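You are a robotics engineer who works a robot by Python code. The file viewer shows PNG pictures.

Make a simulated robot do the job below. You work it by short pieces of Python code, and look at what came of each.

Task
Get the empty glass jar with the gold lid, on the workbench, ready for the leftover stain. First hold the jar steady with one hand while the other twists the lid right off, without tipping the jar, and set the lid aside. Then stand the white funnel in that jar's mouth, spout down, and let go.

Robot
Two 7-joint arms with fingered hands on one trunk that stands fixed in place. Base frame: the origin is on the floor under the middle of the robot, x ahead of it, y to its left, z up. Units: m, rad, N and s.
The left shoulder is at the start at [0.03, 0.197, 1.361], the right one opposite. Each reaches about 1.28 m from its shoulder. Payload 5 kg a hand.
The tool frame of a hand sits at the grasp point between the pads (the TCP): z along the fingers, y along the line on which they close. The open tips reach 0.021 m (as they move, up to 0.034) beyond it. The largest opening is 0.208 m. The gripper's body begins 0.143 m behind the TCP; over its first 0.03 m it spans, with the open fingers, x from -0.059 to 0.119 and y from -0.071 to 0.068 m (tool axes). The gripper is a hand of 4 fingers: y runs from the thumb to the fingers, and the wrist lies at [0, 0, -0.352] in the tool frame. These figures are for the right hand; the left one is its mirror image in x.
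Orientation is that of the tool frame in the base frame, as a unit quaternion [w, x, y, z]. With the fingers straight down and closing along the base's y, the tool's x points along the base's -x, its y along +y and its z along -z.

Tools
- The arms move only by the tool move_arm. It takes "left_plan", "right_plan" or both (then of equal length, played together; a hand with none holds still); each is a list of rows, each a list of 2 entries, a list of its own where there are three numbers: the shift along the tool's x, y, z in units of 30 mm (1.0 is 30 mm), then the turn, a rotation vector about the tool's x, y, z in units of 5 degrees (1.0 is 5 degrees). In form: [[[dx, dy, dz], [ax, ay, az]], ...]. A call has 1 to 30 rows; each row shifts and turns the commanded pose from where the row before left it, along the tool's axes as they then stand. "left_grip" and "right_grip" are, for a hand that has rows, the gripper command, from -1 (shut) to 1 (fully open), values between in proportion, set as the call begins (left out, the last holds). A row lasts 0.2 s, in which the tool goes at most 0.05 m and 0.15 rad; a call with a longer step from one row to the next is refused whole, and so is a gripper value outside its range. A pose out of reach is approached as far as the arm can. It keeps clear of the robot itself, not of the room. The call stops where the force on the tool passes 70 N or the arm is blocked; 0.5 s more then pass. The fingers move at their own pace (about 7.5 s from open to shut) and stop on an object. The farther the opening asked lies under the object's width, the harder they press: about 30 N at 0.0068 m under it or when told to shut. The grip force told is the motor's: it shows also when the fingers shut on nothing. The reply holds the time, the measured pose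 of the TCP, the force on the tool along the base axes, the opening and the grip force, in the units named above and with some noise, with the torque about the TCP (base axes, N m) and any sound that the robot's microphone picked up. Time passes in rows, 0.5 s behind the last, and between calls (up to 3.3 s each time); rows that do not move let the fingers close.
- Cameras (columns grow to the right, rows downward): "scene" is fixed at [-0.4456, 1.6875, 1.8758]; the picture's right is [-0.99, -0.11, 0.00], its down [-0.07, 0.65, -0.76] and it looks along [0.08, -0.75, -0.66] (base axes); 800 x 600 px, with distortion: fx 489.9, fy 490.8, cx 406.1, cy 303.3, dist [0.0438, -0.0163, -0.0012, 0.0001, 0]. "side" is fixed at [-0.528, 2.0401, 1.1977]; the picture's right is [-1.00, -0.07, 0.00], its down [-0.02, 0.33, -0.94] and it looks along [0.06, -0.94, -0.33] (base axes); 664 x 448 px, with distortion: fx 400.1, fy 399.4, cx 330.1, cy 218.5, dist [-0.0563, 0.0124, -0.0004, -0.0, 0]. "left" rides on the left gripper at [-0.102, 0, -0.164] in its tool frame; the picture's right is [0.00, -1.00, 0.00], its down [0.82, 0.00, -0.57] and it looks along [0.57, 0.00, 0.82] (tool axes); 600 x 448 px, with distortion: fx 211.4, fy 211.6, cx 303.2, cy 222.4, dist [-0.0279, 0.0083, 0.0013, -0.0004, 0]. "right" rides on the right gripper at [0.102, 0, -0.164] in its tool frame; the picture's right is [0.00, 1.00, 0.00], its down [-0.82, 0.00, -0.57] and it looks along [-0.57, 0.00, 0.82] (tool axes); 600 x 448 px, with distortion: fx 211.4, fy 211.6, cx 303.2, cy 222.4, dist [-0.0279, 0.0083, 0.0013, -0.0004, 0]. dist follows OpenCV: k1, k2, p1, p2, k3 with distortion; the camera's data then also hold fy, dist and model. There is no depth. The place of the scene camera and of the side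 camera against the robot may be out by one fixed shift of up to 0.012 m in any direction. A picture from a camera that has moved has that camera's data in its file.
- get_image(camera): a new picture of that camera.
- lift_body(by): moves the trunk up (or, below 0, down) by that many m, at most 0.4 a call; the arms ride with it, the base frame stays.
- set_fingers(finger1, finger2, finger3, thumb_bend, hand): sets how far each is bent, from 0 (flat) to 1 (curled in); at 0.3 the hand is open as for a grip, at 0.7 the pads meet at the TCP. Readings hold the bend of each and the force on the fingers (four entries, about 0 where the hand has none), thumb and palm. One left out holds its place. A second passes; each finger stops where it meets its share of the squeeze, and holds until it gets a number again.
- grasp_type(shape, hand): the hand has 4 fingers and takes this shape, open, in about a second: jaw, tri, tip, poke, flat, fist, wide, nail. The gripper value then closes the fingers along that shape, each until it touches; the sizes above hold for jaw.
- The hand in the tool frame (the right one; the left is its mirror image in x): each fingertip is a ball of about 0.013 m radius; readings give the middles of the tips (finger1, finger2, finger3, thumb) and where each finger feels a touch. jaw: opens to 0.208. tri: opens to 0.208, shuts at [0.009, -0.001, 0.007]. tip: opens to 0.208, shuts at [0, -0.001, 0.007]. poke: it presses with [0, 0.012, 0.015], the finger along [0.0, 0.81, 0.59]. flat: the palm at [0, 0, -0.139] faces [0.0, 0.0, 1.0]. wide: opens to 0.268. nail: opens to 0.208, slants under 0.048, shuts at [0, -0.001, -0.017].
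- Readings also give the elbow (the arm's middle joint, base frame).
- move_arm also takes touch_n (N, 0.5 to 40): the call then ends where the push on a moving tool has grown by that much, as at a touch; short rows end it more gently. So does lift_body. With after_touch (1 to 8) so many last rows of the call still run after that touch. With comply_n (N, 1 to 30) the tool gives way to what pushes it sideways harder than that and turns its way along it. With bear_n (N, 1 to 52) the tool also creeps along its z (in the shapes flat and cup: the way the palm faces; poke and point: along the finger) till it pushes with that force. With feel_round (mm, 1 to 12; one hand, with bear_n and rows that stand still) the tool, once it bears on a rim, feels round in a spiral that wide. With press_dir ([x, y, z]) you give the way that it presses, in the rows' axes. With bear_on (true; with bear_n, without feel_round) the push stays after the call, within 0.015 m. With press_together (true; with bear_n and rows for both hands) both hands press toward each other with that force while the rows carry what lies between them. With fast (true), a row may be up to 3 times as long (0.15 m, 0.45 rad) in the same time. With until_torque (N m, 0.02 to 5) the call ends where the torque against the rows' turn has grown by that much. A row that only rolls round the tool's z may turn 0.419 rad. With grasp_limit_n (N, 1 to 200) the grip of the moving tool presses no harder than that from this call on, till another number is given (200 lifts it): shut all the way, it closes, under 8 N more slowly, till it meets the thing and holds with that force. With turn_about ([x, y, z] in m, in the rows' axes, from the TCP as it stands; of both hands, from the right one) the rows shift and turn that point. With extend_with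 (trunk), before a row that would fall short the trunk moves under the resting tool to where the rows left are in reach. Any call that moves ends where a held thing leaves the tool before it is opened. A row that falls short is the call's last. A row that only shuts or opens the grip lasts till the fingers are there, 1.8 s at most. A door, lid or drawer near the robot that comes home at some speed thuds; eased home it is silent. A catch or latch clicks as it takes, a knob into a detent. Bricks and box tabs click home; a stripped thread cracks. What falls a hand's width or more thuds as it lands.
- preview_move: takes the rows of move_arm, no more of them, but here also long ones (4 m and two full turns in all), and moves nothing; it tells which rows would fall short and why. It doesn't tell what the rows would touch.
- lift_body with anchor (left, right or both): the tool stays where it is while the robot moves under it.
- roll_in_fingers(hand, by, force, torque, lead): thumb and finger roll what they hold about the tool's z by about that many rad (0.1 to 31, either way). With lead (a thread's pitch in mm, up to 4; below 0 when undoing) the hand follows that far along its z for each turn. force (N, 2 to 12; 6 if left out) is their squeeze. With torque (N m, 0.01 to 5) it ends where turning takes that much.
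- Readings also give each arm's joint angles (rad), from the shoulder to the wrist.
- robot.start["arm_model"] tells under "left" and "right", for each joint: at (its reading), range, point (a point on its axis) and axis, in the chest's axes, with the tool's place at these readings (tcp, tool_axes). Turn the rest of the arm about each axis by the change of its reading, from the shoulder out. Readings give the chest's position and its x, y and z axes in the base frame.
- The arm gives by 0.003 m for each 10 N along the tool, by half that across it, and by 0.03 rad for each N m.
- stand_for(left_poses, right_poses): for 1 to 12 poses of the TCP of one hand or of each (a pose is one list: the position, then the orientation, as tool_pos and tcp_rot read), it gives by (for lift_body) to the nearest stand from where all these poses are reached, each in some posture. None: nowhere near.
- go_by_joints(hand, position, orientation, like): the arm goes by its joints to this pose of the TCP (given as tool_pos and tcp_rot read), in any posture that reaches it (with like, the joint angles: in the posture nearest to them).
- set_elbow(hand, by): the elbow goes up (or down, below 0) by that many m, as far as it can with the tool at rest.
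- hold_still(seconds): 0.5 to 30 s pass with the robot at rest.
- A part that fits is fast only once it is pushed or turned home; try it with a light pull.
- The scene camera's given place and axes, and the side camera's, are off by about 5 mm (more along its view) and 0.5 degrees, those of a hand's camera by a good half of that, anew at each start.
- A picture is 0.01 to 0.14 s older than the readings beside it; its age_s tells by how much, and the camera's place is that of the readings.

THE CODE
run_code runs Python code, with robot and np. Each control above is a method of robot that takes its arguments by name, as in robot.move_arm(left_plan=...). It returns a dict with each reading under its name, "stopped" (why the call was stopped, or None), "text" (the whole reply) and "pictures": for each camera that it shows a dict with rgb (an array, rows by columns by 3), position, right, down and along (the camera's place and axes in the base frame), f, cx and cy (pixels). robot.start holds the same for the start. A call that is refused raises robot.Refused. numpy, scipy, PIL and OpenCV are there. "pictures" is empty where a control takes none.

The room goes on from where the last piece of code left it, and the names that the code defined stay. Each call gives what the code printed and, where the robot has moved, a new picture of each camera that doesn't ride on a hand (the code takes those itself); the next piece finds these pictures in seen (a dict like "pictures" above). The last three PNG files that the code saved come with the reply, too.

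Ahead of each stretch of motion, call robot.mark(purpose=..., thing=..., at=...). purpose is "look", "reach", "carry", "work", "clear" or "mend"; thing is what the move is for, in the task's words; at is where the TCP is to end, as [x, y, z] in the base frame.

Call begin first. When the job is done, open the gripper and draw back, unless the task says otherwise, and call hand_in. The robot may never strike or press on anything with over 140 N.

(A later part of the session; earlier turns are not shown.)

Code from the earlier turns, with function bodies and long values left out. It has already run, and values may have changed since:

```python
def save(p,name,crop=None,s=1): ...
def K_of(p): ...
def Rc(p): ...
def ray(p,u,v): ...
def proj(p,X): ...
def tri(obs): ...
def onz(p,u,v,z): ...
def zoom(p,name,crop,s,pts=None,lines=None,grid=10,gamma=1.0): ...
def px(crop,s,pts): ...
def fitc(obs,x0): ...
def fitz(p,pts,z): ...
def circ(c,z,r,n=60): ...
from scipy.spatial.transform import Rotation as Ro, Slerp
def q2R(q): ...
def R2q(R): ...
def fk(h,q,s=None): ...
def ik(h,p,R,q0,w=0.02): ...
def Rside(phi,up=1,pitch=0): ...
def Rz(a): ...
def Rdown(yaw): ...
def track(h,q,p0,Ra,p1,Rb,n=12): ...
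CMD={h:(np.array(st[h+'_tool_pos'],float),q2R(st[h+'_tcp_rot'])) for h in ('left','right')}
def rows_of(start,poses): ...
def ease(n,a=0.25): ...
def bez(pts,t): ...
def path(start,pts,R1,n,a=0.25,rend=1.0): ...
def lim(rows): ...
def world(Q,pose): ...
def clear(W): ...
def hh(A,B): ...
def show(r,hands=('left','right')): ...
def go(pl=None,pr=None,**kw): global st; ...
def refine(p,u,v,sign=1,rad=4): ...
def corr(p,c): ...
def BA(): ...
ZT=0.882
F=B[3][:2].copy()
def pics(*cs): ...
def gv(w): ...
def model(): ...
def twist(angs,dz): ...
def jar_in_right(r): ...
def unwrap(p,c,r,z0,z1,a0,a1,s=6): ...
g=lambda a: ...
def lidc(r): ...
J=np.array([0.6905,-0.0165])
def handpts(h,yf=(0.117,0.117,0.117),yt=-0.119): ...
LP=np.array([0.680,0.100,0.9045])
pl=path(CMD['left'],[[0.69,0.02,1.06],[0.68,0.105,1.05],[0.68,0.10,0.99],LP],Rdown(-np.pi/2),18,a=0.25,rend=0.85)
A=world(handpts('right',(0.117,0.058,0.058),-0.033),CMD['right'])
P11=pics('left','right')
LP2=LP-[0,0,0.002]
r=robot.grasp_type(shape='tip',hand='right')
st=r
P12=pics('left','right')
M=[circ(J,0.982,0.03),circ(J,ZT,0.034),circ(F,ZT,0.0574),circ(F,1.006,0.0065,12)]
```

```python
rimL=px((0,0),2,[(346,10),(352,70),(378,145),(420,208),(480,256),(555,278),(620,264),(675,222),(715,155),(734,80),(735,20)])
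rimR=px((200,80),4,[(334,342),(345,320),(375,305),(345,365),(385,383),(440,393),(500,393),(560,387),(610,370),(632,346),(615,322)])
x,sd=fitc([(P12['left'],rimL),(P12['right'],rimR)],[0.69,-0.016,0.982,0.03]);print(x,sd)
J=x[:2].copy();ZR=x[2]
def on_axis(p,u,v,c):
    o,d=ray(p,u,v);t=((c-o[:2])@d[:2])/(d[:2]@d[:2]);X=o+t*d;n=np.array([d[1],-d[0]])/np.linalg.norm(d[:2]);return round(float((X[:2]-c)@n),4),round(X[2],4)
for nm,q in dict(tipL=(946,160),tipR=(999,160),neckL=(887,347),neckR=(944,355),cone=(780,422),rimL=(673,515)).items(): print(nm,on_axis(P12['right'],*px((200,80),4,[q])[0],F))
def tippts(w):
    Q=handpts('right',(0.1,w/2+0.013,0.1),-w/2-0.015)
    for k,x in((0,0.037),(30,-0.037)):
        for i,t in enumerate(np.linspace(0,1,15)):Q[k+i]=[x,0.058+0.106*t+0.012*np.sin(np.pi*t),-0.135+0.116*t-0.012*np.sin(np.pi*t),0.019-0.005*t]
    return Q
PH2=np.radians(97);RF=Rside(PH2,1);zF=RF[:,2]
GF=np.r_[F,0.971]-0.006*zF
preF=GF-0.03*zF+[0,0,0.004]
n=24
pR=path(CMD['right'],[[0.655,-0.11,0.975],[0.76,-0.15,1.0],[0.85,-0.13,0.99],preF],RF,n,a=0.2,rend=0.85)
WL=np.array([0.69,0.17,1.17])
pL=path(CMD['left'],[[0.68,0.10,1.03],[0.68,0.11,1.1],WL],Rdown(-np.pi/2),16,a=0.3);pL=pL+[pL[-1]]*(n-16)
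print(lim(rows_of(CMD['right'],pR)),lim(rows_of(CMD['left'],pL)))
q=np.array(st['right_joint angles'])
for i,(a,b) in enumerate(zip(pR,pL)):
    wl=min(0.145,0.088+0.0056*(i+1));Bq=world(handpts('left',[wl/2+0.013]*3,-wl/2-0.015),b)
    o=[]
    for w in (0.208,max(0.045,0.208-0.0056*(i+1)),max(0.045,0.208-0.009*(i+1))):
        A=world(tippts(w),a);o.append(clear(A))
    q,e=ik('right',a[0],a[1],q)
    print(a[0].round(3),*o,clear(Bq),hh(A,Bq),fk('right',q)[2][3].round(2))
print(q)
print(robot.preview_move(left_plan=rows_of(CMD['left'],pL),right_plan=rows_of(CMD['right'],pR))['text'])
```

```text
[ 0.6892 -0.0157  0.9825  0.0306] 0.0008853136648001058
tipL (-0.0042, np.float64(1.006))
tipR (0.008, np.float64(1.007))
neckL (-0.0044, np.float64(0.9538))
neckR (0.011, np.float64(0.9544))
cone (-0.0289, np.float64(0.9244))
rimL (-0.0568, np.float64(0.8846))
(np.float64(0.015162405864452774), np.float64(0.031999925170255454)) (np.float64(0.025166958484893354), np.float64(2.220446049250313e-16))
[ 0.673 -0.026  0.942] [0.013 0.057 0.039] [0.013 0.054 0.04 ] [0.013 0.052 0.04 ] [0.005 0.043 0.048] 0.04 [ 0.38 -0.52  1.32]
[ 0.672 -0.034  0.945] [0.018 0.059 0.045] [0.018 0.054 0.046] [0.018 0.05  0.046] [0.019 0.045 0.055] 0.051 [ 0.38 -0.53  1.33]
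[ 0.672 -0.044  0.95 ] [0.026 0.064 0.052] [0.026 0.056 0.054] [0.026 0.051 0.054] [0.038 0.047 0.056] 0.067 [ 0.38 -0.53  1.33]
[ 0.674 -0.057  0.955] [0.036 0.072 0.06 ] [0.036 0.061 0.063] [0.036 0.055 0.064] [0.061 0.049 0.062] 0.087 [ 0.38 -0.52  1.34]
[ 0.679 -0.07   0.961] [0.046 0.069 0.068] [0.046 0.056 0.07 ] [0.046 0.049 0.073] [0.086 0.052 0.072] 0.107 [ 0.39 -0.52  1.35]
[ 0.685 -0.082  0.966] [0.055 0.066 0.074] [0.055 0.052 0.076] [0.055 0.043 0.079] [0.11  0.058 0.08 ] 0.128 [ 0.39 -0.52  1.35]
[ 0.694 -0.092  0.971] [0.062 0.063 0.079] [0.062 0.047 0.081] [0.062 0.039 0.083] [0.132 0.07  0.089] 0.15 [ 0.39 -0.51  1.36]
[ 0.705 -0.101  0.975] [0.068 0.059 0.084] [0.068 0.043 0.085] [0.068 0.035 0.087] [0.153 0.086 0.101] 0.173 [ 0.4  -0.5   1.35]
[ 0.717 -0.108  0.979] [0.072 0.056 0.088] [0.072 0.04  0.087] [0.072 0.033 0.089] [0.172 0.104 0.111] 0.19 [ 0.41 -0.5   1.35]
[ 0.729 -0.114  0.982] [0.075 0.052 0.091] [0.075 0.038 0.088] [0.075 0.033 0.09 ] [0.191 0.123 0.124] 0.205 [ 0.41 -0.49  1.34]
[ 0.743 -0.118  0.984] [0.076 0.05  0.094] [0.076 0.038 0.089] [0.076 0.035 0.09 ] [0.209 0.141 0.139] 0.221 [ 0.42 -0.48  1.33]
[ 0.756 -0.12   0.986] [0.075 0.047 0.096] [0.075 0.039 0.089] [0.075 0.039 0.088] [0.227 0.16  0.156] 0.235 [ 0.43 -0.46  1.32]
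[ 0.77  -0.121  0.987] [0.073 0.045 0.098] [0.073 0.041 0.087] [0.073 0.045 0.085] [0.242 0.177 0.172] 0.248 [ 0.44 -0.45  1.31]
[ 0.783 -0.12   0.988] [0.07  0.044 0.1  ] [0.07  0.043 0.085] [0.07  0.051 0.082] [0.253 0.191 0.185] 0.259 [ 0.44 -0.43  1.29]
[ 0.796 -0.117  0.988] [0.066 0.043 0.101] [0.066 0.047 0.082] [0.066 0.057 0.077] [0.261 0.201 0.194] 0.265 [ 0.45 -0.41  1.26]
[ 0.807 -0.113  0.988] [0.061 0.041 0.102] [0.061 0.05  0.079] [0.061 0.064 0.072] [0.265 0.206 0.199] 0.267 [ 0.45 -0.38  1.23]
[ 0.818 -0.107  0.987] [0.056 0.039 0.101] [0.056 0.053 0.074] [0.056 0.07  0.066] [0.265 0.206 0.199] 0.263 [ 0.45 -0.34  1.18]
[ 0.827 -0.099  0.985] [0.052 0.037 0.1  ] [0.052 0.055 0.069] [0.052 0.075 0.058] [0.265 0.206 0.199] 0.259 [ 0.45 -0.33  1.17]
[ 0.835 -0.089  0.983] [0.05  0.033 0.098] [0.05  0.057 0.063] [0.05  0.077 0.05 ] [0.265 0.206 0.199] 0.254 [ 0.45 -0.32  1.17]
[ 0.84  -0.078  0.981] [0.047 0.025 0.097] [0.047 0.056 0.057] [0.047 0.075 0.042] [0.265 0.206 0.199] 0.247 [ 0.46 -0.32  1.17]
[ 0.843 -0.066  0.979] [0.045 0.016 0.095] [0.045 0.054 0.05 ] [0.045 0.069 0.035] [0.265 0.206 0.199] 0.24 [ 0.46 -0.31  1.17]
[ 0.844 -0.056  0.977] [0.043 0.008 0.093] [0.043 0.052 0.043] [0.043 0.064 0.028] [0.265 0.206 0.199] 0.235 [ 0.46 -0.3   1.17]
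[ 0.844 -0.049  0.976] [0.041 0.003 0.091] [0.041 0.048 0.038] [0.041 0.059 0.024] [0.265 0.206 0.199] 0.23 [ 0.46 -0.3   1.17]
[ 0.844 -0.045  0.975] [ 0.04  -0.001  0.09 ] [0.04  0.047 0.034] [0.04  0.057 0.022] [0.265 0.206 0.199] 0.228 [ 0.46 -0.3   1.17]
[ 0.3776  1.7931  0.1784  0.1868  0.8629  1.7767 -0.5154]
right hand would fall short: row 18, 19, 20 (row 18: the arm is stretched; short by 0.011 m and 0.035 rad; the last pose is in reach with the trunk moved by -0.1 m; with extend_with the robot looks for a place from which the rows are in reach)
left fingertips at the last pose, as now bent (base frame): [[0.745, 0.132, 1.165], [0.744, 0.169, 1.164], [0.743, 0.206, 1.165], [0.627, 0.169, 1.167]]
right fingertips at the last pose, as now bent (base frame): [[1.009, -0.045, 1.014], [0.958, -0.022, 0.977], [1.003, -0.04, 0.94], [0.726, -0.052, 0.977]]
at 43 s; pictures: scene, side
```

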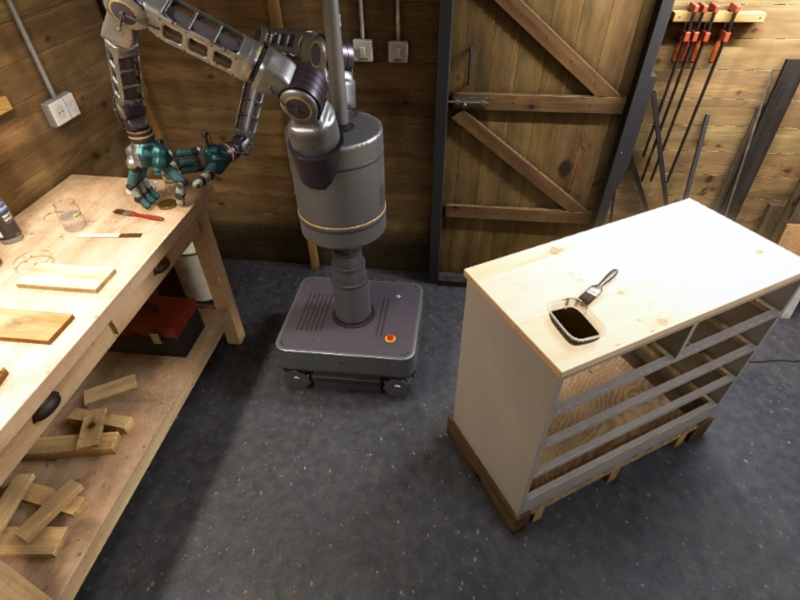

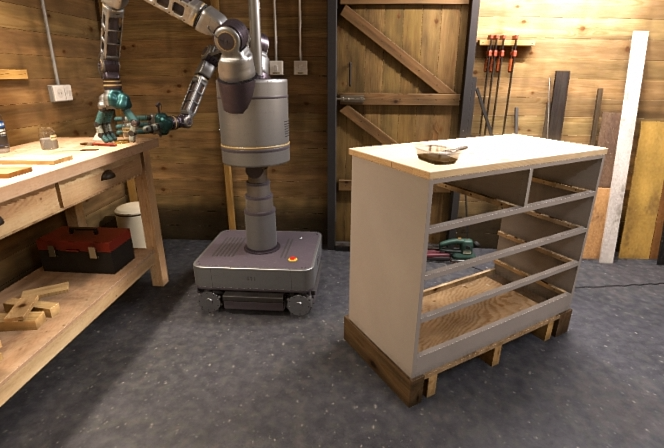

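```python
X,e=tri([(P11['left'],452,253.5),(P11['right'],*px((170,80),4,[(80,275)])[0])]);print(X,e,q2R([-0.002,0.705,0.709,0.002]).T@(X-[0.6788,0.0992,0.907]))
def tool_plane(p,pose,u,v,xp):
    o,d=ray(p,u,v);o=pose[1].T@(o-pose[0]);d=pose[1].T@d;return o+d*(xp-o[0])/d[0]
pose11=(np.array([0.6729,-0.0218,0.9417]),q2R([-0.38,0.595,0.381,0.597]))
print('right knuckle at tip -0.033',tool_plane(P11['right'],pose11,*px((170,80),4,[(25,662)])[0],0.021))
print('right knuckle open',tool_plane(P11['right'],pose11,139,256,0.021))
F=np.array([0.8405,-0.0098])
PH2=np.radians(88);RF=Rside(PH2,1,np.radians(11));zF=RF[:,2]
GF=np.r_[F,0.972]-0.006*zF
preF=GF-0.028*zF+[0,0,0.002]
n=24
pR=path(CMD['right'],[[0.665,-0.10,0.975],[0.755,-0.135,1.0],[0.84,-0.115,1.0],preF],RF,n,a=0.2,rend=0.95)
print(lim(rows_of(CMD['right'],pR)))
q=np.array(st['right_joint angles'])
for i,(a,b) in enumerate(zip(pR,pL)):
    o=[]
    for w in (max(0.045,0.208-0.0056*(i+1)),max(0.045,0.208-0.009*(i+1))):
        A=world(tippts(w),a);o.append(clear(A))
    q,e=ik('right',a[0],a[1],q)
    print(a[0].round(3),*o,fk('right',q)[2][3].round(2))
print(q,clear(world(tippts(0.04),(GF,RF))),clear(world(tippts(0.014),(GF,RF))))
print(robot.preview_move(left_plan=rows_of(CMD['left'],pL+[pL[-1]]),right_plan=rows_of(CMD['right'],pR+[(GF,RF)]))['text'])
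```

```text
[0.5919 0.0789 0.9828] [array([4.4, 2.9]), array([2.3, 1.8])] [-0.0194 -0.087  -0.0759]
right knuckle at tip -0.033 [ 0.021  -0.0774 -0.0678]
right knuckle open [ 0.021  -0.0938 -0.0769]
(np.float64(0.013979540438843216), np.float64(0.022782725884726233))
[ 0.674 -0.026  0.942] [0.013 0.054 0.039] [0.013 0.052 0.039] [ 0.38 -0.52  1.32]
[ 0.674 -0.032  0.945] [0.019 0.054 0.045] [0.019 0.051 0.045] [ 0.38 -0.53  1.33]
[ 0.674 -0.042  0.95 ] [0.027 0.057 0.053] [0.027 0.052 0.054] [ 0.38 -0.53  1.34]
[ 0.677 -0.053  0.955] [0.038 0.058 0.06 ] [0.038 0.051 0.062] [ 0.38 -0.53  1.35]
[ 0.682 -0.065  0.961] [0.048 0.051 0.068] [0.048 0.043 0.07 ] [ 0.38 -0.52  1.36]
[ 0.689 -0.075  0.966] [0.058 0.044 0.074] [0.058 0.036 0.076] [ 0.38 -0.52  1.37]
[ 0.697 -0.084  0.971] [0.066 0.037 0.079] [0.066 0.028 0.08 ] [ 0.39 -0.52  1.37]
[ 0.707 -0.092  0.976] [0.073 0.031 0.082] [0.073 0.023 0.084] [ 0.39 -0.51  1.38]
[ 0.718 -0.098  0.98 ] [0.079 0.026 0.085] [0.079 0.018 0.086] [ 0.4  -0.51  1.38]
[ 0.729 -0.103  0.983] [0.083 0.021 0.087] [0.083 0.016 0.087] [ 0.4  -0.5   1.39]
[ 0.741 -0.106  0.986] [0.086 0.019 0.087] [0.086 0.017 0.086] [ 0.41 -0.49  1.38]
[ 0.754 -0.108  0.989] [0.087 0.017 0.086] [0.087 0.02  0.084] [ 0.42 -0.48  1.38]
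[ 0.766 -0.109  0.991] [0.087 0.018 0.084] [0.087 0.025 0.08 ] [ 0.42 -0.47  1.38]
[ 0.779 -0.108  0.992] [0.086 0.02  0.082] [0.086 0.032 0.077] [ 0.43 -0.46  1.38]
[ 0.791 -0.106  0.993] [0.083 0.024 0.079] [0.083 0.039 0.072] [ 0.44 -0.45  1.37]
[ 0.802 -0.102  0.993] [0.079 0.028 0.076] [0.079 0.047 0.067] [ 0.44 -0.44  1.36]
[ 0.812 -0.096  0.993] [0.075 0.032 0.072] [0.075 0.054 0.061] [ 0.45 -0.43  1.35]
[ 0.821 -0.089  0.991] [0.069 0.036 0.068] [0.069 0.057 0.053] [ 0.46 -0.42  1.35]
[ 0.828 -0.081  0.99 ] [0.064 0.039 0.062] [0.064 0.056 0.046] [ 0.46 -0.41  1.34]
[ 0.834 -0.071  0.988] [0.059 0.04  0.055] [0.059 0.054 0.039] [ 0.47 -0.39  1.33]
[ 0.837 -0.061  0.985] [0.057 0.037 0.048] [0.057 0.051 0.032] [ 0.47 -0.38  1.32]
[ 0.839 -0.053  0.983] [0.054 0.034 0.042] [0.054 0.047 0.026] [ 0.47 -0.38  1.32]
[ 0.839 -0.047  0.981] [0.053 0.032 0.037] [0.053 0.043 0.022] [ 0.48 -0.37  1.32]
[ 0.839 -0.043  0.98 ] [0.052 0.03  0.033] [0.052 0.04  0.02 ] [ 0.48 -0.37  1.32]
[ 0.3929  1.4433  0.1157  0.8233  0.8545  1.4002 -0.7221] [0.044 0.022 0.01 ] [ 0.044  0.031 -0.003]
every row is in reach
left fingertips at the last pose, as now bent (base frame): [[0.745, 0.132, 1.165], [0.744, 0.169, 1.164], [0.743, 0.206, 1.165], [0.627, 0.169, 1.167]]
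right fingertips at the last pose, as now bent (base frame): [[1.003, -0.034, 1.014], [0.956, -0.011, 0.973], [0.998, -0.043, 0.941], [0.722, -0.005, 0.973]]
at 43 s; pictures: scene, side
```

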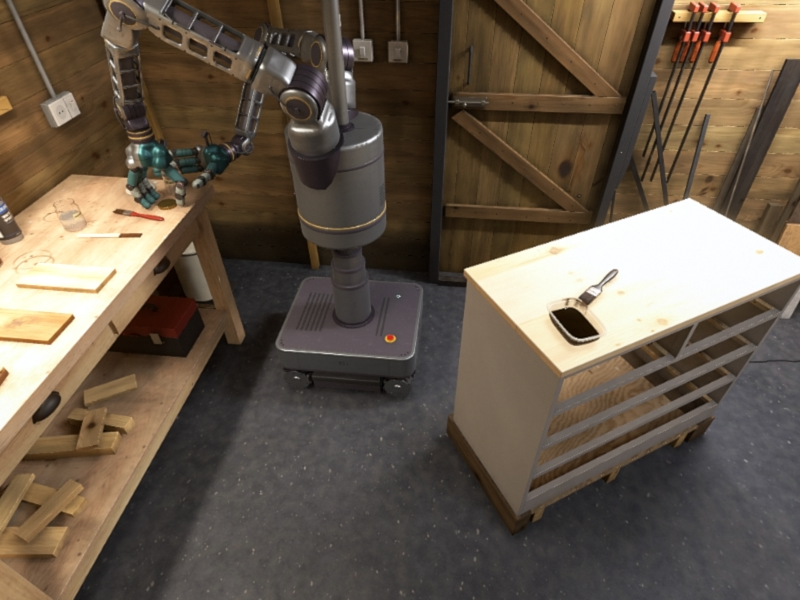

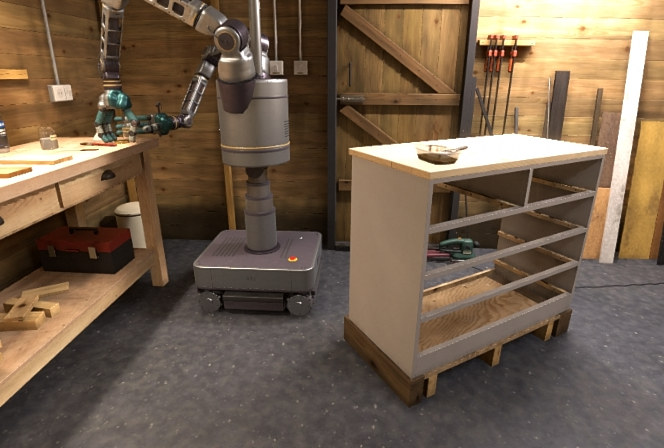

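```python
pR=path(CMD['right'],[[0.662,-0.11,0.98],[0.755,-0.15,1.005],[0.84,-0.12,1.0],preF],RF,n,a=0.2,rend=0.95)
pL=path(CMD['left'],[[0.68,0.10,1.03],[0.68,0.11,1.1],WL],Rdown(-np.pi/2),18,a=0.3);pL=pL+[pL[-1]]*(n-18)
print(np.min([clear(world(tippts(max(0.04,0.208-k*(i+1))),a)) for i,a in enumerate(pR) for k in (0.005,0.009)],0))
t=robot.preview_move(left_plan=rows_of(CMD['left'],pL),right_plan=rows_of(CMD['right'],pR))['text'];print(t)
if t.startswith('every'):
    robot.mark(purpose='reach',thing='white funnel',at=GF.tolist())
    r=go(pL,pR,left_grip=gv(0.138),right_grip=gv(0.04))
    P13=pics('left','right')
    M=[circ(J,ZR,0.0306),circ(F,ZT,0.0574),circ(F,1.006,0.006,16),circ(F,0.954,0.0077,16)]
    zoom(P13['left'],'l.png',(0,0,600,448),2,grid=50,gamma=0.7,lines=M);zoom(P13['right'],'r.png',(120,100,420,330),4,grid=50,gamma=1.3,lines=M)
```

```text
[0.013 0.025 0.018]
every row is in reach
left fingertips at the last pose, as now bent (base frame): [[0.745, 0.133, 1.165], [0.745, 0.17, 1.164], [0.743, 0.207, 1.165], [0.628, 0.169, 1.167]]
right fingertips at the last pose, as now bent (base frame): [[1.002, -0.061, 1.022], [0.955, -0.038, 0.98], [0.997, -0.071, 0.948], [0.721, -0.032, 0.981]]
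stopped: None clock 48.6 chest [0.0058, -0.0004, 1.3605]
left {'tool_pos': [0.6867, 0.1691, 1.1709], 'tcp_rot': [0.0, 0.706, 0.709, 0.001], 'ft_force': [-0.1, -0.6, -0.6], 'ft_torque': [0.02, -0.01, 0.0], 'width': 0.1374, 'finger_force': 0.1, 'shape': 'jaw', 'bend': [0.44, 0.44, 0.44, 0.44], 'finger forces': [0.1, 0.0, 0.1, 0.1, 0.0, 0.0], 'fingertips': [[-0.0367, 0.081, 0.008], [-0.0008, 0.0825, 0.0084], [0.0366, 0.082, 0.0079], [-0.0001, -0.0843, 0.0051]], 'joint angles': [0.01, 0.546, 0.185, 1.703, -0.529, 1.018, 0.463], 'elbow': [0.3141, 0.3253, 1.7292]}
   meas-cmd [-0.0033 -0.0009  0.0009] [ 0.001 -0.001  0.004]
right {'tool_pos': [0.8394, -0.0433, 0.9825], 'tcp_rot': [-0.44, 0.558, 0.536, 0.456], 'ft_force': [0.2, -0.5, -0.3], 'ft_torque': [-0.01, 0.0, 0.03], 'width': 0.04, 'finger_force': 0.1, 'shape': 'tip', 'bend': [0.0, 0.63, 0.0, 0.62], 'finger forces': [0.1, 0.0, 0.0, 0.1, 0.0, 0.1], 'fingertips': [[0.0373, 0.1643, -0.0201], [0.0, 0.0315, 0.0077], [-0.0367, 0.1633, -0.0189], [-0.0012, -0.0353, 0.0061]], 'joint angles': [0.403, 1.408, 0.138, 0.881, 0.838, 1.372, -0.733], 'elbow': [0.4735, -0.3826, 1.3342]}
   meas-cmd [ 0.0001 -0.0001  0.002 ] [-0.006  0.002 -0.003]
left joints allow a turn about the tool's z of [3.84, -3.84]
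right joints allow a turn about the tool's z of [3.84, -2.443]
at 49 s; pictures: scene, side, l.png, r.png
```

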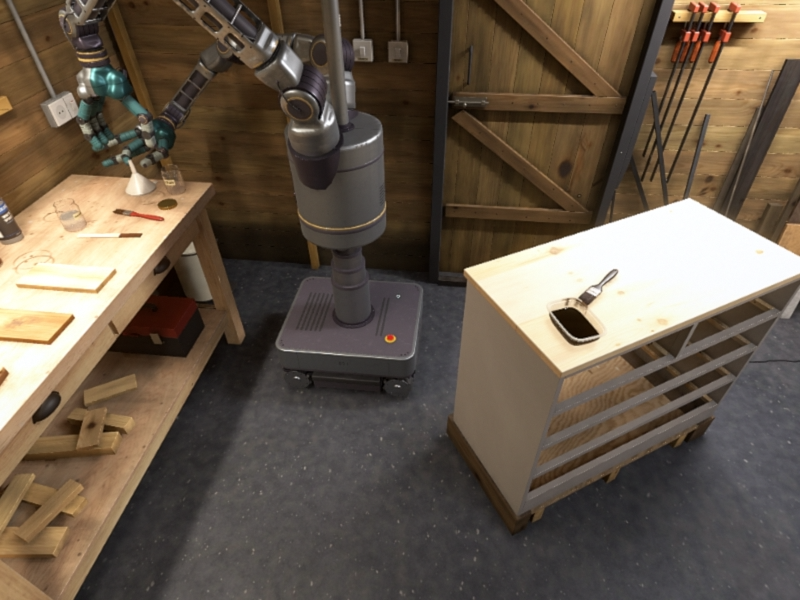

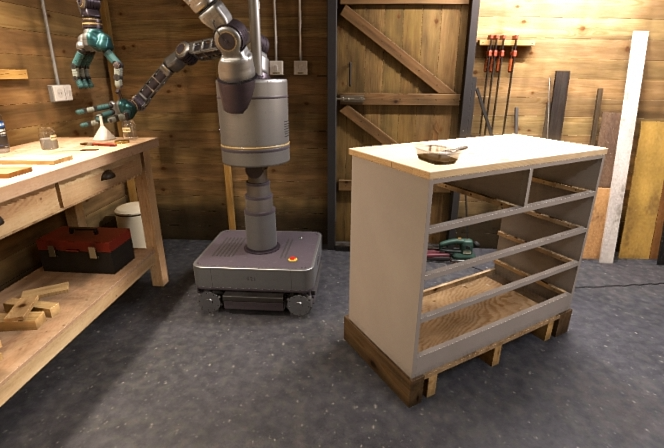

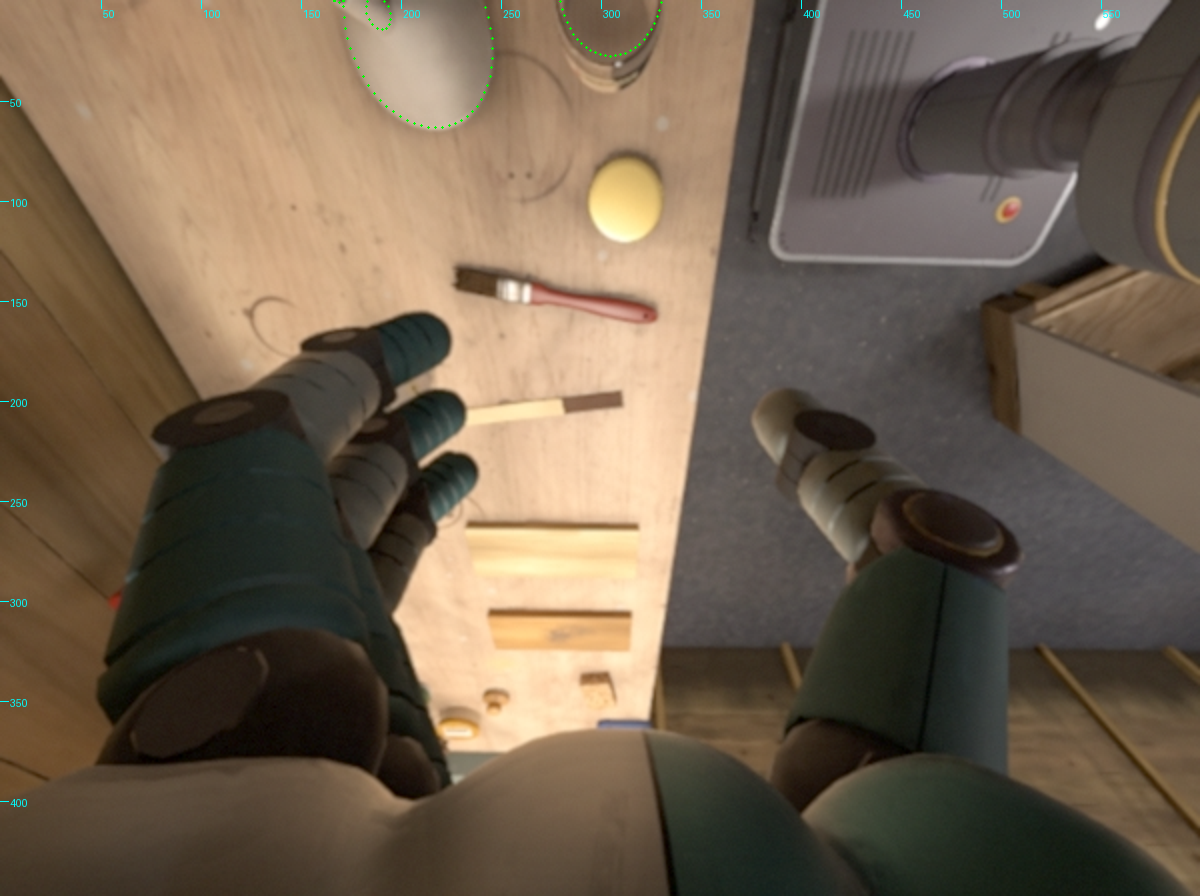

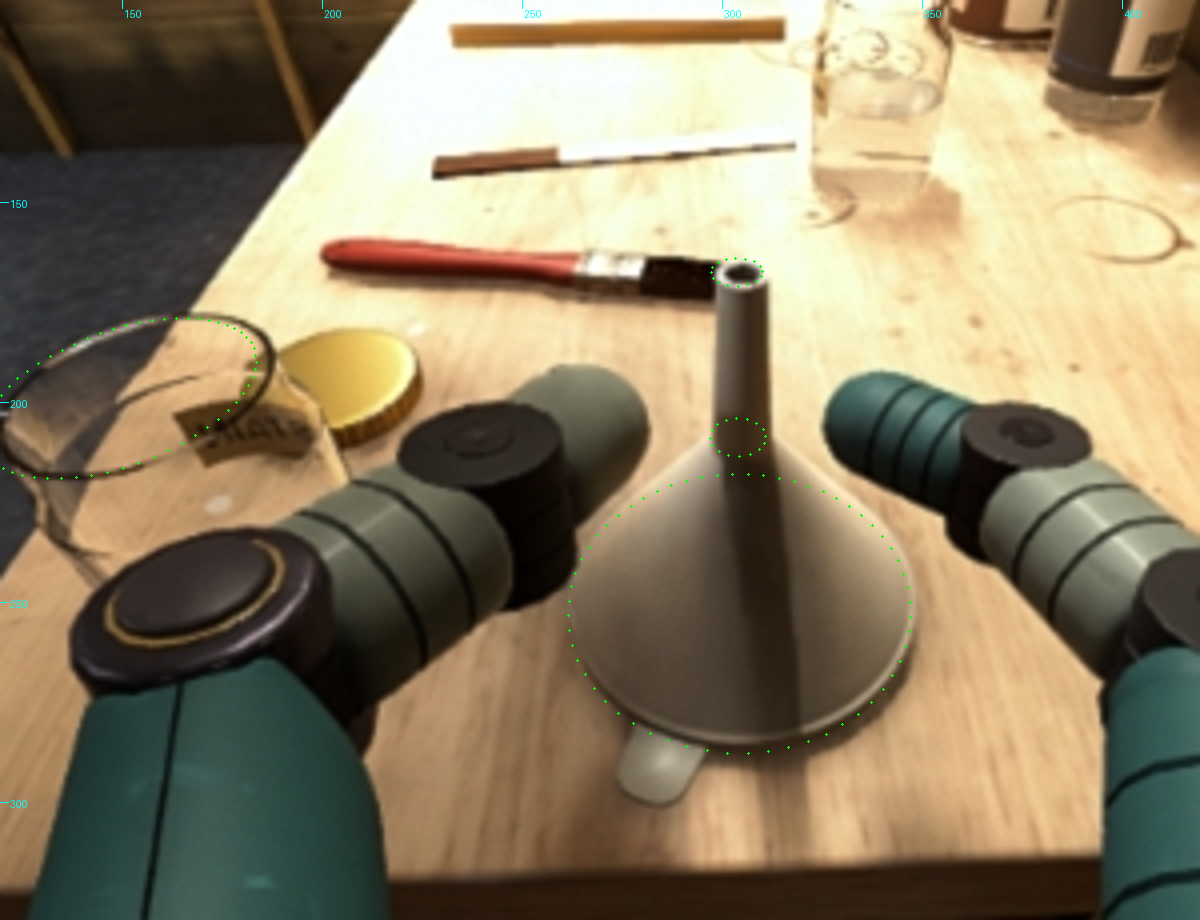

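```python
F=np.array([0.8411,-0.0100])
GF=np.r_[F,0.970]-0.0062*zF+0.0008*RF[:,1]
robot.mark(purpose='reach',thing='white funnel',at=GF.tolist())
r=go(None,path(CMD['right'],[GF],RF,4,a=0.4),right_grip=gv(0.028))
print('spout in tool',q2R(r['right_tcp_rot']).T@(np.r_[F,r['right_tool_pos'][2]-0.001]-np.array(r['right_tool_pos'])))
r=go(None,[CMD['right']],right_grip=-1,grasp_limit_n=15)
P14=pics('right')
zoom(P14['right'],'r.png',(200,120,420,330),5,grid=50,gamma=1.3,lines=M)
```

```text
stopped: None clock 49.9 chest [0.006, -0.0002, 1.3605]
left {'tool_pos': [0.6867, 0.1692, 1.1707], 'tcp_rot': [0.0, 0.706, 0.709, 0.001], 'ft_force': [0.4, 0.1, 0.2], 'ft_torque': [0.04, 0.02, 0.0], 'width': 0.1374, 'finger_force': 0.0, 'shape': 'jaw', 'bend': [0.44, 0.44, 0.44, 0.44], 'finger forces': [0.0, 0.0, 0.0, 0.0, 0.0, 0.1], 'fingertips': [[-0.0367, 0.081, 0.008], [-0.0008, 0.0825, 0.0084], [0.0366, 0.082, 0.0079], [-0.0001, -0.0843, 0.0051]], 'joint angles': [0.01, 0.545, 0.185, 1.703, -0.529, 1.018, 0.463], 'elbow': [0.3136, 0.3264, 1.7283]}
   meas-cmd [-0.0033 -0.0008  0.0007] [ 0.001 -0.001  0.004]
right {'tool_pos': [0.8407, -0.0174, 0.9733], 'tcp_rot': [-0.442, 0.556, 0.535, 0.456], 'ft_force': [0.4, 0.4, 0.1], 'ft_torque': [-0.02, 0.0, 0.0], 'width': 0.03, 'finger_force': 0.0, 'shape': 'tip', 'bend': [0.01, 0.65, 0.02, 0.64], 'finger forces': [0.0, 0.0, 0.1, 0.0, 0.0, 0.0], 'fingertips': [[0.0369, 0.161, -0.0165], [-0.0003, 0.0273, 0.0085], [-0.0369, 0.159, -0.016], [0.0004, -0.0298, 0.0057]], 'joint angles': [0.384, 1.436, 0.148, 0.873, 0.841, 1.347, -0.735], 'elbow': [0.4762, -0.3674, 1.3222]}
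   meas-cmd [-0.001  -0.0013  0.0021] [-0.001  0.004 -0.001]
right joints allow a turn about the tool's z of [3.84, -2.443]
spout in tool [0.0004 0.0001 0.0075]
stopped: None clock 51.4 chest [0.006, -0.0002, 1.3605]
left {'tool_pos': [0.6867, 0.1694, 1.1707], 'tcp_rot': [0.0, 0.706, 0.709, 0.001], 'ft_force': [-0.3, -0.5, 0.0], 'mean force': [-0.07, 0.16, 0.03], 'ft_torque': [0.01, -0.03, -0.01], 'width': 0.1374, 'finger_force': 0.1, 'shape': 'jaw', 'bend': [0.44, 0.44, 0.44, 0.44], 'finger forces': [0.1, 0.0, 0.0, 0.0, 0.0, 0.1], 'fingertips': [[-0.0367, 0.081, 0.008], [-0.0008, 0.0825, 0.0084], [0.0366, 0.082, 0.0079], [-0.0001, -0.0843, 0.0051]], 'joint angles': [0.01, 0.546, 0.185, 1.703, -0.529, 1.018, 0.463], 'elbow': [0.3136, 0.3264, 1.7283]}
   meas-cmd [-0.0033 -0.0006  0.0007] [ 0.001 -0.001  0.004]
right {'tool_pos': [0.841, -0.0169, 0.9732], 'tcp_rot': [-0.443, 0.556, 0.536, 0.456], 'ft_force': [-0.1, -0.1, 0.2], 'mean force': [0.21, -0.15, -0.02], 'ft_torque': [0.0, 0.0, 0.01], 'width': 0.0144, 'finger_force': 14.4, 'shape': 'tip', 'bend': [0.1, 0.68, 0.12, 0.67], 'finger forces': [0.0, 12.4, 0.0, 0.0, 12.6, 0.1], 'fingertips': [[0.0367, 0.1469, -0.0062], [0.0004, 0.0174, 0.0085], [-0.0374, 0.1456, -0.0038], [-0.0003, -0.0212, 0.0042]], 'touch': [None, [0.0002, 0.008, 0.0076], None, [-0.0006, -0.0088, 0.0046]], 'joint angles': [0.382, 1.436, 0.148, 0.873, 0.841, 1.346, -0.733], 'elbow': [0.475, -0.3664, 1.3216]}
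   meas-cmd [-0.0007 -0.0008  0.002 ] [-0.001  0.004  0.001]
right joints allow a turn about the tool's z of [3.84, -2.443]
at 51 s; pictures: scene, side, r.png
```

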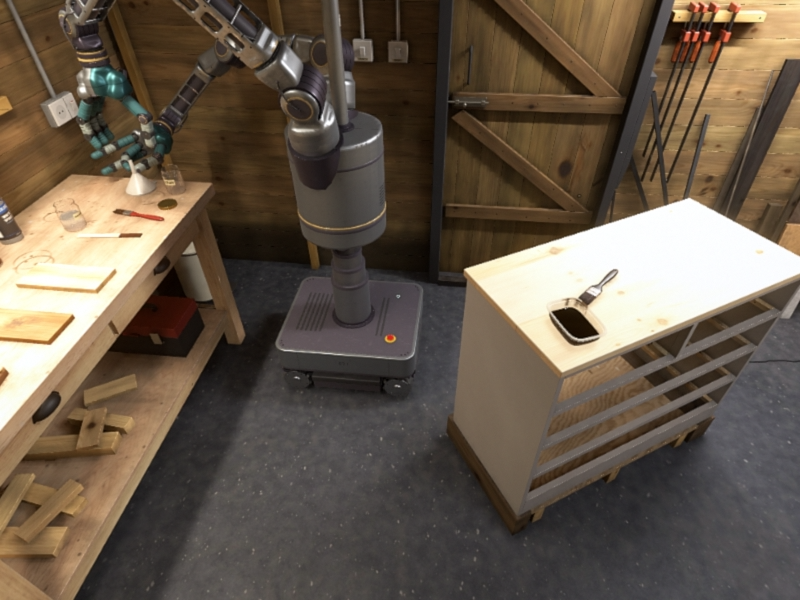

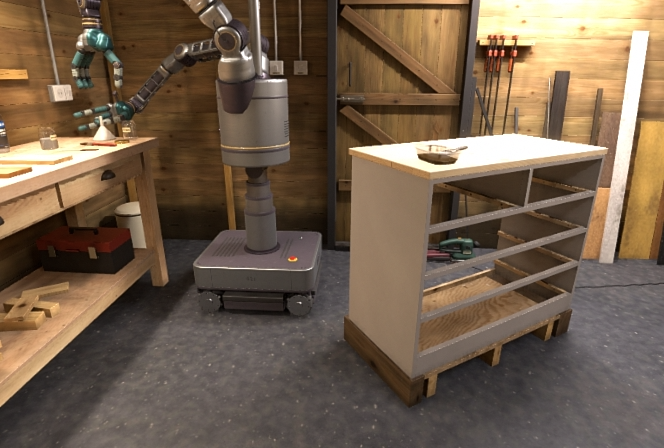

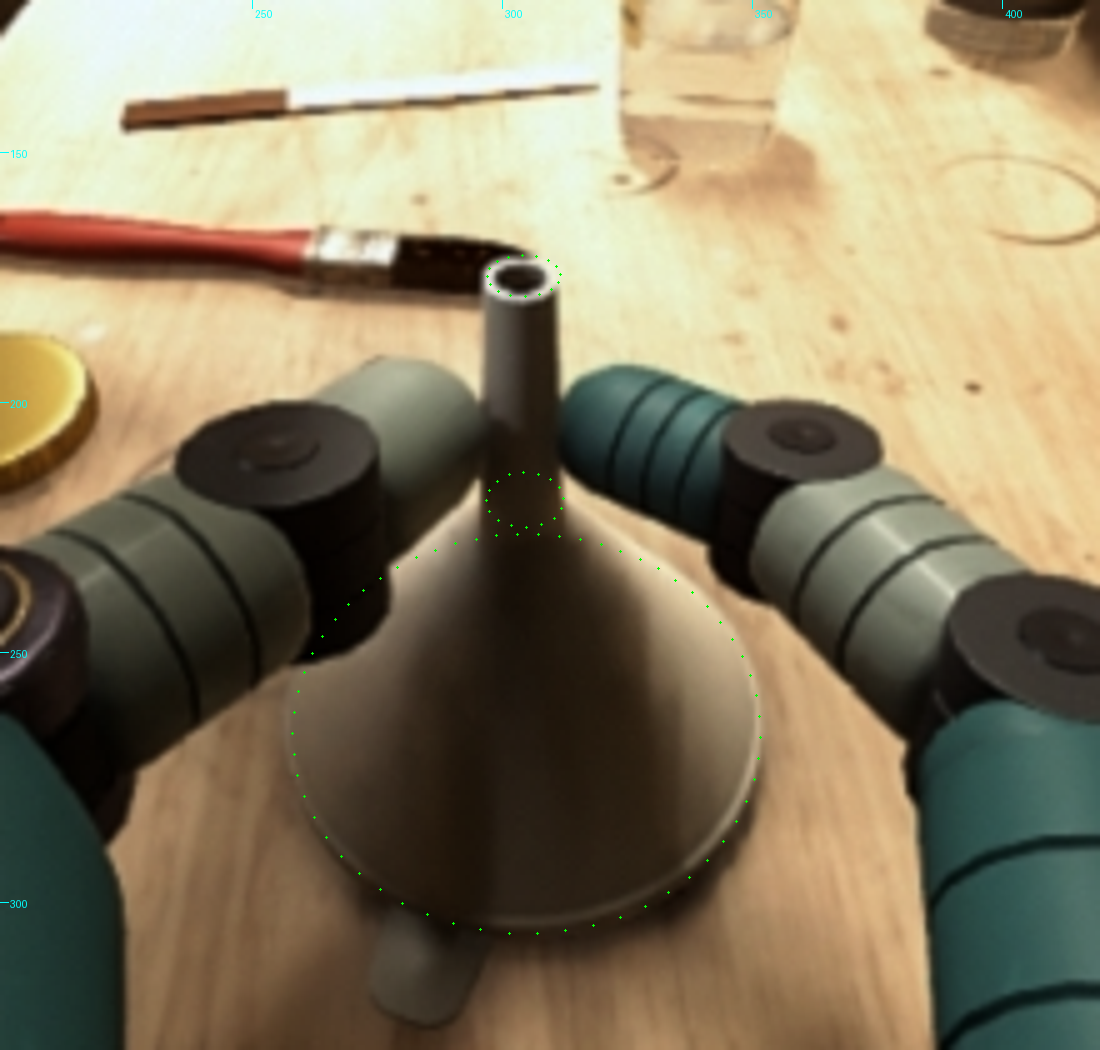

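```python
F=np.array([0.8404,-0.0103])
pg,Rg=np.array(st['right_tool_pos']),q2R(st['right_tcp_rot'])
fun_w=np.vstack([circ(F,ZT,0.0574,24),circ(F,0.918,0.033,16),circ(F,0.954,0.0077,8),circ(F,1.006,0.006,8),[[0.812,-0.08,ZT]]])
fun_t=np.c_[(fun_w-pg)@Rg,np.zeros(len(fun_w))]
rim_t=Rg.T@(np.r_[F,ZT]-pg);ax_t=Rg.T@np.array([0,0,-1.]);print(rim_t,ax_t)
aax=np.array([np.cos(PH2),np.sin(PH2),0])
def Rflip(u): return Rz(np.radians(-13)*u)@Ro.from_rotvec(aax*np.pi*u).as_matrix()@RF
RU=Rflip(1)
HO=np.r_[J,1.12]-RU@rim_t;print(HO,RU@ax_t)
n=30
ts=ease(n,0.2);us=np.r_[0,0,0,ease(25,0.15),1,1]
pR=[(bez([GF,GF+[0,0,0.13],[0.83,-0.04,1.17],[0.72,-0.03,1.15],HO+[0,0,0.08],HO],t),Rflip(u)) for t,u in zip(ts,us)]
print(lim(rows_of(CMD['right'],pR)))
Bq=world(handpts('left',[0.082]*3,-0.084),CMD['left'])
q=np.array(st['right_joint angles'])
for a in pR:
    A=world(tippts(0.014),a);W=world(fun_t,a);q,e=ik('right',a[0],a[1],q)
    print(a[0].round(3),clear(A)[:2],clear(W)[:2],hh(A,Bq),hh(W,Bq),fk('right',q)[2][3].round(2),q[6].round(2))
print(q)
print(robot.preview_move(right_plan=rows_of(CMD['right'],pR))['text'])
```

```text
[-0.0882 -0.0005  0.024 ] [-0.9814  0.0038  0.1921]
[ 0.687  -0.0221  1.0288] [-0.0033  0.0023  1.    ]
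(np.float64(0.01895637608064157), np.float64(0.1412449250248124))
[ 0.842 -0.016  0.977] [0.048 0.033] [0.004 0.059] 0.208 0.201 [ 0.48 -0.36  1.32] -0.72
[ 0.842 -0.016  0.987] [0.058 0.034] [0.013 0.058] 0.201 0.194 [ 0.48 -0.37  1.33] -0.72
[ 0.841 -0.017  1.   ] [0.072 0.038] [0.027 0.058] 0.191 0.185 [ 0.48 -0.37  1.34] -0.72
[ 0.841 -0.017  1.017] [0.081 0.049] [0.041 0.054] 0.179 0.176 [ 0.48 -0.37  1.35] -0.67
[ 0.839 -0.018  1.035] [0.087 0.067] [0.056 0.046] 0.166 0.167 [ 0.48 -0.37  1.37] -0.59
[ 0.837 -0.02   1.054] [0.088 0.087] [0.07  0.034] 0.154 0.16 [ 0.48 -0.37  1.38] -0.46
[ 0.833 -0.021  1.071] [0.084 0.105] [0.083 0.028] 0.144 0.156 [ 0.48 -0.37  1.39] -0.32
[ 0.829 -0.023  1.085] [0.08 0.12] [0.096 0.047] 0.137 0.152 [ 0.48 -0.37  1.4 ] -0.18
[ 0.823 -0.024  1.098] [0.076 0.13 ] [0.109 0.064] 0.132 0.139 [ 0.48 -0.37  1.41] -0.04
[ 0.816 -0.026  1.108] [0.072 0.134] [0.122 0.066] 0.129 0.125 [ 0.47 -0.37  1.42] 0.09
[ 0.809 -0.027  1.117] [0.069 0.132] [0.135 0.053] 0.127 0.116 [ 0.47 -0.37  1.42] 0.22
[ 0.8   -0.028  1.124] [0.068 0.112] [0.148 0.048] 0.126 0.109 [ 0.47 -0.38  1.43] 0.33
[ 0.791 -0.028  1.128] [0.067 0.08 ] [0.162 0.056] 0.125 0.106 [ 0.47 -0.38  1.44] 0.45
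[ 0.781 -0.029  1.131] [0.068 0.048] [0.175 0.069] 0.126 0.106 [ 0.47 -0.38  1.44] 0.56
[ 0.771 -0.029  1.133] [0.071 0.017] [0.188 0.082] 0.126 0.108 [ 0.47 -0.38  1.44] 0.66
[ 0.761 -0.029  1.133] [ 0.07  -0.011] [0.2   0.095] 0.127 0.112 [ 0.46 -0.39  1.44] 0.76
[ 0.751 -0.029  1.131] [ 0.066 -0.014] [0.212 0.107] 0.128 0.116 [ 0.46 -0.39  1.45] 0.85
[ 0.741 -0.028  1.127] [ 0.064 -0.014] [0.223 0.119] 0.129 0.115 [ 0.46 -0.39  1.45] 0.95
[ 0.731 -0.028  1.123] [ 0.063 -0.014] [0.221 0.12 ] 0.131 0.111 [ 0.46 -0.4   1.45] 1.04
[ 0.722 -0.027  1.117] [ 0.065 -0.014] [0.211 0.108] 0.133 0.111 [ 0.46 -0.4   1.44] 1.13
[ 0.714 -0.026  1.109] [0.068 0.011] [0.201 0.096] 0.136 0.113 [ 0.46 -0.4   1.44] 1.22
[ 0.707 -0.025  1.101] [0.073 0.034] [0.19  0.084] 0.139 0.113 [ 0.46 -0.41  1.43] 1.31
[ 0.7   -0.024  1.091] [0.08  0.052] [0.178 0.072] 0.144 0.113 [ 0.46 -0.41  1.43] 1.4
[ 0.695 -0.024  1.08 ] [0.083 0.052] [0.166 0.06 ] 0.15 0.108 [ 0.46 -0.41  1.42] 1.49
[ 0.691 -0.023  1.068] [0.068 0.05 ] [0.153 0.048] 0.157 0.104 [ 0.46 -0.41  1.41] 1.59
[ 0.689 -0.022  1.057] [0.056 0.045] [0.142 0.036] 0.165 0.102 [ 0.46 -0.41  1.4 ] 1.67
[ 0.688 -0.022  1.047] [0.048 0.04 ] [0.132 0.026] 0.171 0.102 [ 0.46 -0.41  1.4 ] 1.72
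[ 0.687 -0.022  1.038] [0.043 0.031] [0.124 0.018] 0.177 0.103 [ 0.46 -0.41  1.39] 1.75
[ 0.687 -0.022  1.032] [0.041 0.026] [0.118 0.012] 0.18 0.105 [ 0.46 -0.41  1.38] 1.75
[ 0.687 -0.022  1.029] [0.04  0.023] [0.114 0.008] 0.182 0.106 [ 0.46 -0.41  1.38] 1.75
[ 0.4244  1.2912 -0.0569  1.5704  1.3729  1.5309  1.7461]
every row is in reach
right fingertips at the last pose, as now bent (base frame): [[0.545, 0.018, 0.994], [0.671, -0.01, 1.032], [0.544, 0.005, 1.067], [0.708, -0.023, 1.032]]
at 51 s; pictures: scene, side
```

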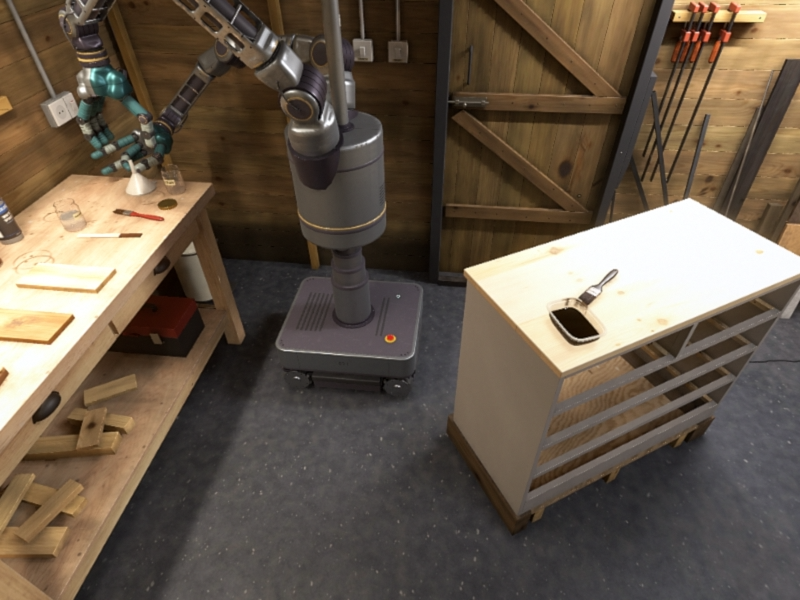

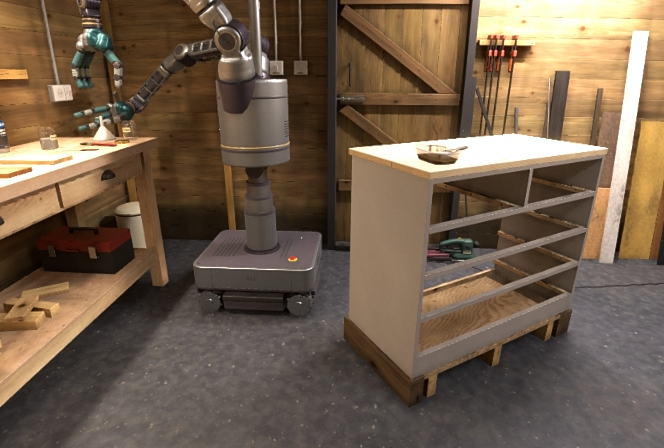

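```python
pR=[(bez([GF,GF+[0,0,0.14],[0.84,-0.06,1.21],[0.73,-0.12,1.22],HO+[0,-0.01,0.10],HO],t),Rflip(u)) for t,u in zip(ts,us)]
print(lim(rows_of(CMD['right'],pR)))
q=np.array(st['right_joint angles']);cc=[]
for i,a in enumerate(pR):
    A=world(tippts(0.014),a);W=world(fun_t,a);q,e=ik('right',a[0],a[1],q)
    print(a[0].round(3),clear(A)[:2],clear(W)[:2],hh(A,Bq),hh(W,Bq),fk('right',q)[2][3].round(2),q[6].round(2))
    cc+=list(clear(A)[:2])+([clear(W)[1]] if i<26 else [])
t=robot.preview_move(right_plan=rows_of(CMD['right'],pR))['text'];print(t,min(cc))
if t.startswith('every') and min(cc)>0.02:
    robot.mark(purpose='carry',thing='white funnel',at=HO.tolist())
    r=go(None,pR)
    P15=pics('left','right','side','scene')
    pose=(np.array(r['right_tool_pos']),q2R(r['right_tcp_rot']))
    M=[circ(J,ZR,0.0306),world(fun_t,pose)[:,:3]]
    zoom(P15['side'],'sd.png',(60,20,220,160),7,lines=M,grid=20,gamma=0.8);zoom(P15['right'],'r.png',(150,60,450,340),4,grid=50,gamma=0.8,lines=M)
```

```text
(np.float64(0.022601334141674787), np.float64(0.1412449250248124))
[ 0.842 -0.016  0.978] [0.049 0.033] [0.004 0.059] 0.208 0.201 [ 0.48 -0.36  1.32] -0.72
[ 0.842 -0.016  0.988] [0.06  0.034] [0.015 0.059] 0.2 0.193 [ 0.48 -0.37  1.33] -0.72
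[ 0.842 -0.017  1.003] [0.074 0.04 ] [0.03  0.058] 0.189 0.184 [ 0.48 -0.37  1.34] -0.72
[ 0.841 -0.018  1.021] [0.086 0.053] [0.046 0.054] 0.177 0.174 [ 0.48 -0.37  1.36] -0.67
[ 0.84  -0.021  1.043] [0.095 0.074] [0.064 0.047] 0.164 0.166 [ 0.48 -0.37  1.37] -0.58
[ 0.838 -0.025  1.065] [0.099 0.098] [0.081 0.036] 0.152 0.16 [ 0.48 -0.37  1.39] -0.45
[ 0.836 -0.029  1.085] [0.099 0.12 ] [0.098 0.041] 0.145 0.159 [ 0.48 -0.37  1.4 ] -0.3
[ 0.832 -0.034  1.104] [0.099 0.137] [0.115 0.066] 0.141 0.148 [ 0.47 -0.37  1.41] -0.15
[ 0.827 -0.039  1.12 ] [0.099 0.152] [0.132 0.086] 0.141 0.133 [ 0.47 -0.38  1.42] -0.01
[ 0.821 -0.045  1.135] [0.099 0.158] [0.148 0.083] 0.143 0.122 [ 0.47 -0.38  1.43] 0.12
[ 0.814 -0.05   1.147] [0.099 0.153] [0.165 0.079] 0.145 0.116 [ 0.47 -0.38  1.44] 0.25
[ 0.806 -0.055  1.157] [0.101 0.126] [0.181 0.082] 0.148 0.116 [ 0.46 -0.38  1.45] 0.38
[ 0.797 -0.059  1.164] [0.103 0.099] [0.197 0.093] 0.152 0.118 [ 0.46 -0.39  1.45] 0.5
[ 0.787 -0.062  1.169] [0.106 0.072] [0.212 0.107] 0.156 0.123 [ 0.46 -0.39  1.46] 0.61
[ 0.777 -0.065  1.172] [0.11  0.048] [0.227 0.121] 0.159 0.123 [ 0.46 -0.4   1.46] 0.71
[ 0.767 -0.067  1.172] [0.11  0.032] [0.24  0.134] 0.162 0.113 [ 0.45 -0.4   1.47] 0.81
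[ 0.756 -0.067  1.17 ] [0.106 0.028] [0.252 0.146] 0.164 0.106 [ 0.45 -0.4   1.47] 0.91
[ 0.746 -0.066  1.166] [0.102 0.02 ] [0.262 0.157] 0.164 0.101 [ 0.45 -0.41  1.47] 1.0
[ 0.736 -0.064  1.16 ] [0.1   0.004] [0.258 0.161] 0.165 0.098 [ 0.45 -0.41  1.47] 1.09
[ 0.727 -0.061  1.151] [0.1   0.004] [0.246 0.146] 0.164 0.098 [ 0.45 -0.41  1.47] 1.18
[ 0.718 -0.057  1.141] [0.1   0.019] [0.232 0.129] 0.161 0.1 [ 0.45 -0.41  1.46] 1.26
[ 0.71  -0.052  1.128] [0.101 0.039] [0.217 0.113] 0.159 0.106 [ 0.45 -0.42  1.46] 1.35
[ 0.703 -0.046  1.114] [0.103 0.06 ] [0.201 0.096] 0.158 0.115 [ 0.45 -0.42  1.45] 1.43
[ 0.697 -0.04   1.099] [0.104 0.072] [0.184 0.079] 0.158 0.123 [ 0.45 -0.42  1.44] 1.52
[ 0.692 -0.034  1.082] [0.085 0.064] [0.167 0.061] 0.161 0.113 [ 0.45 -0.42  1.42] 1.6
[ 0.69  -0.029  1.066] [0.067 0.054] [0.15  0.045] 0.166 0.107 [ 0.46 -0.41  1.41] 1.68
[ 0.688 -0.026  1.052] [0.054 0.045] [0.137 0.031] 0.171 0.104 [ 0.46 -0.41  1.4 ] 1.72
[ 0.687 -0.024  1.041] [0.046 0.034] [0.126 0.021] 0.176 0.104 [ 0.46 -0.41  1.39] 1.75
[ 0.687 -0.023  1.033] [0.042 0.027] [0.119 0.013] 0.18 0.105 [ 0.46 -0.41  1.38] 1.75
[ 0.687 -0.022  1.029] [0.04  0.023] [0.114 0.008] 0.182 0.106 [ 0.46 -0.41  1.38] 1.75
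every row is in reach
right fingertips at the last pose, as now bent (base frame): [[0.545, 0.018, 0.994], [0.671, -0.01, 1.032], [0.544, 0.005, 1.066], [0.708, -0.023, 1.032]] 0.004
at 51 s; pictures: scene, side
```

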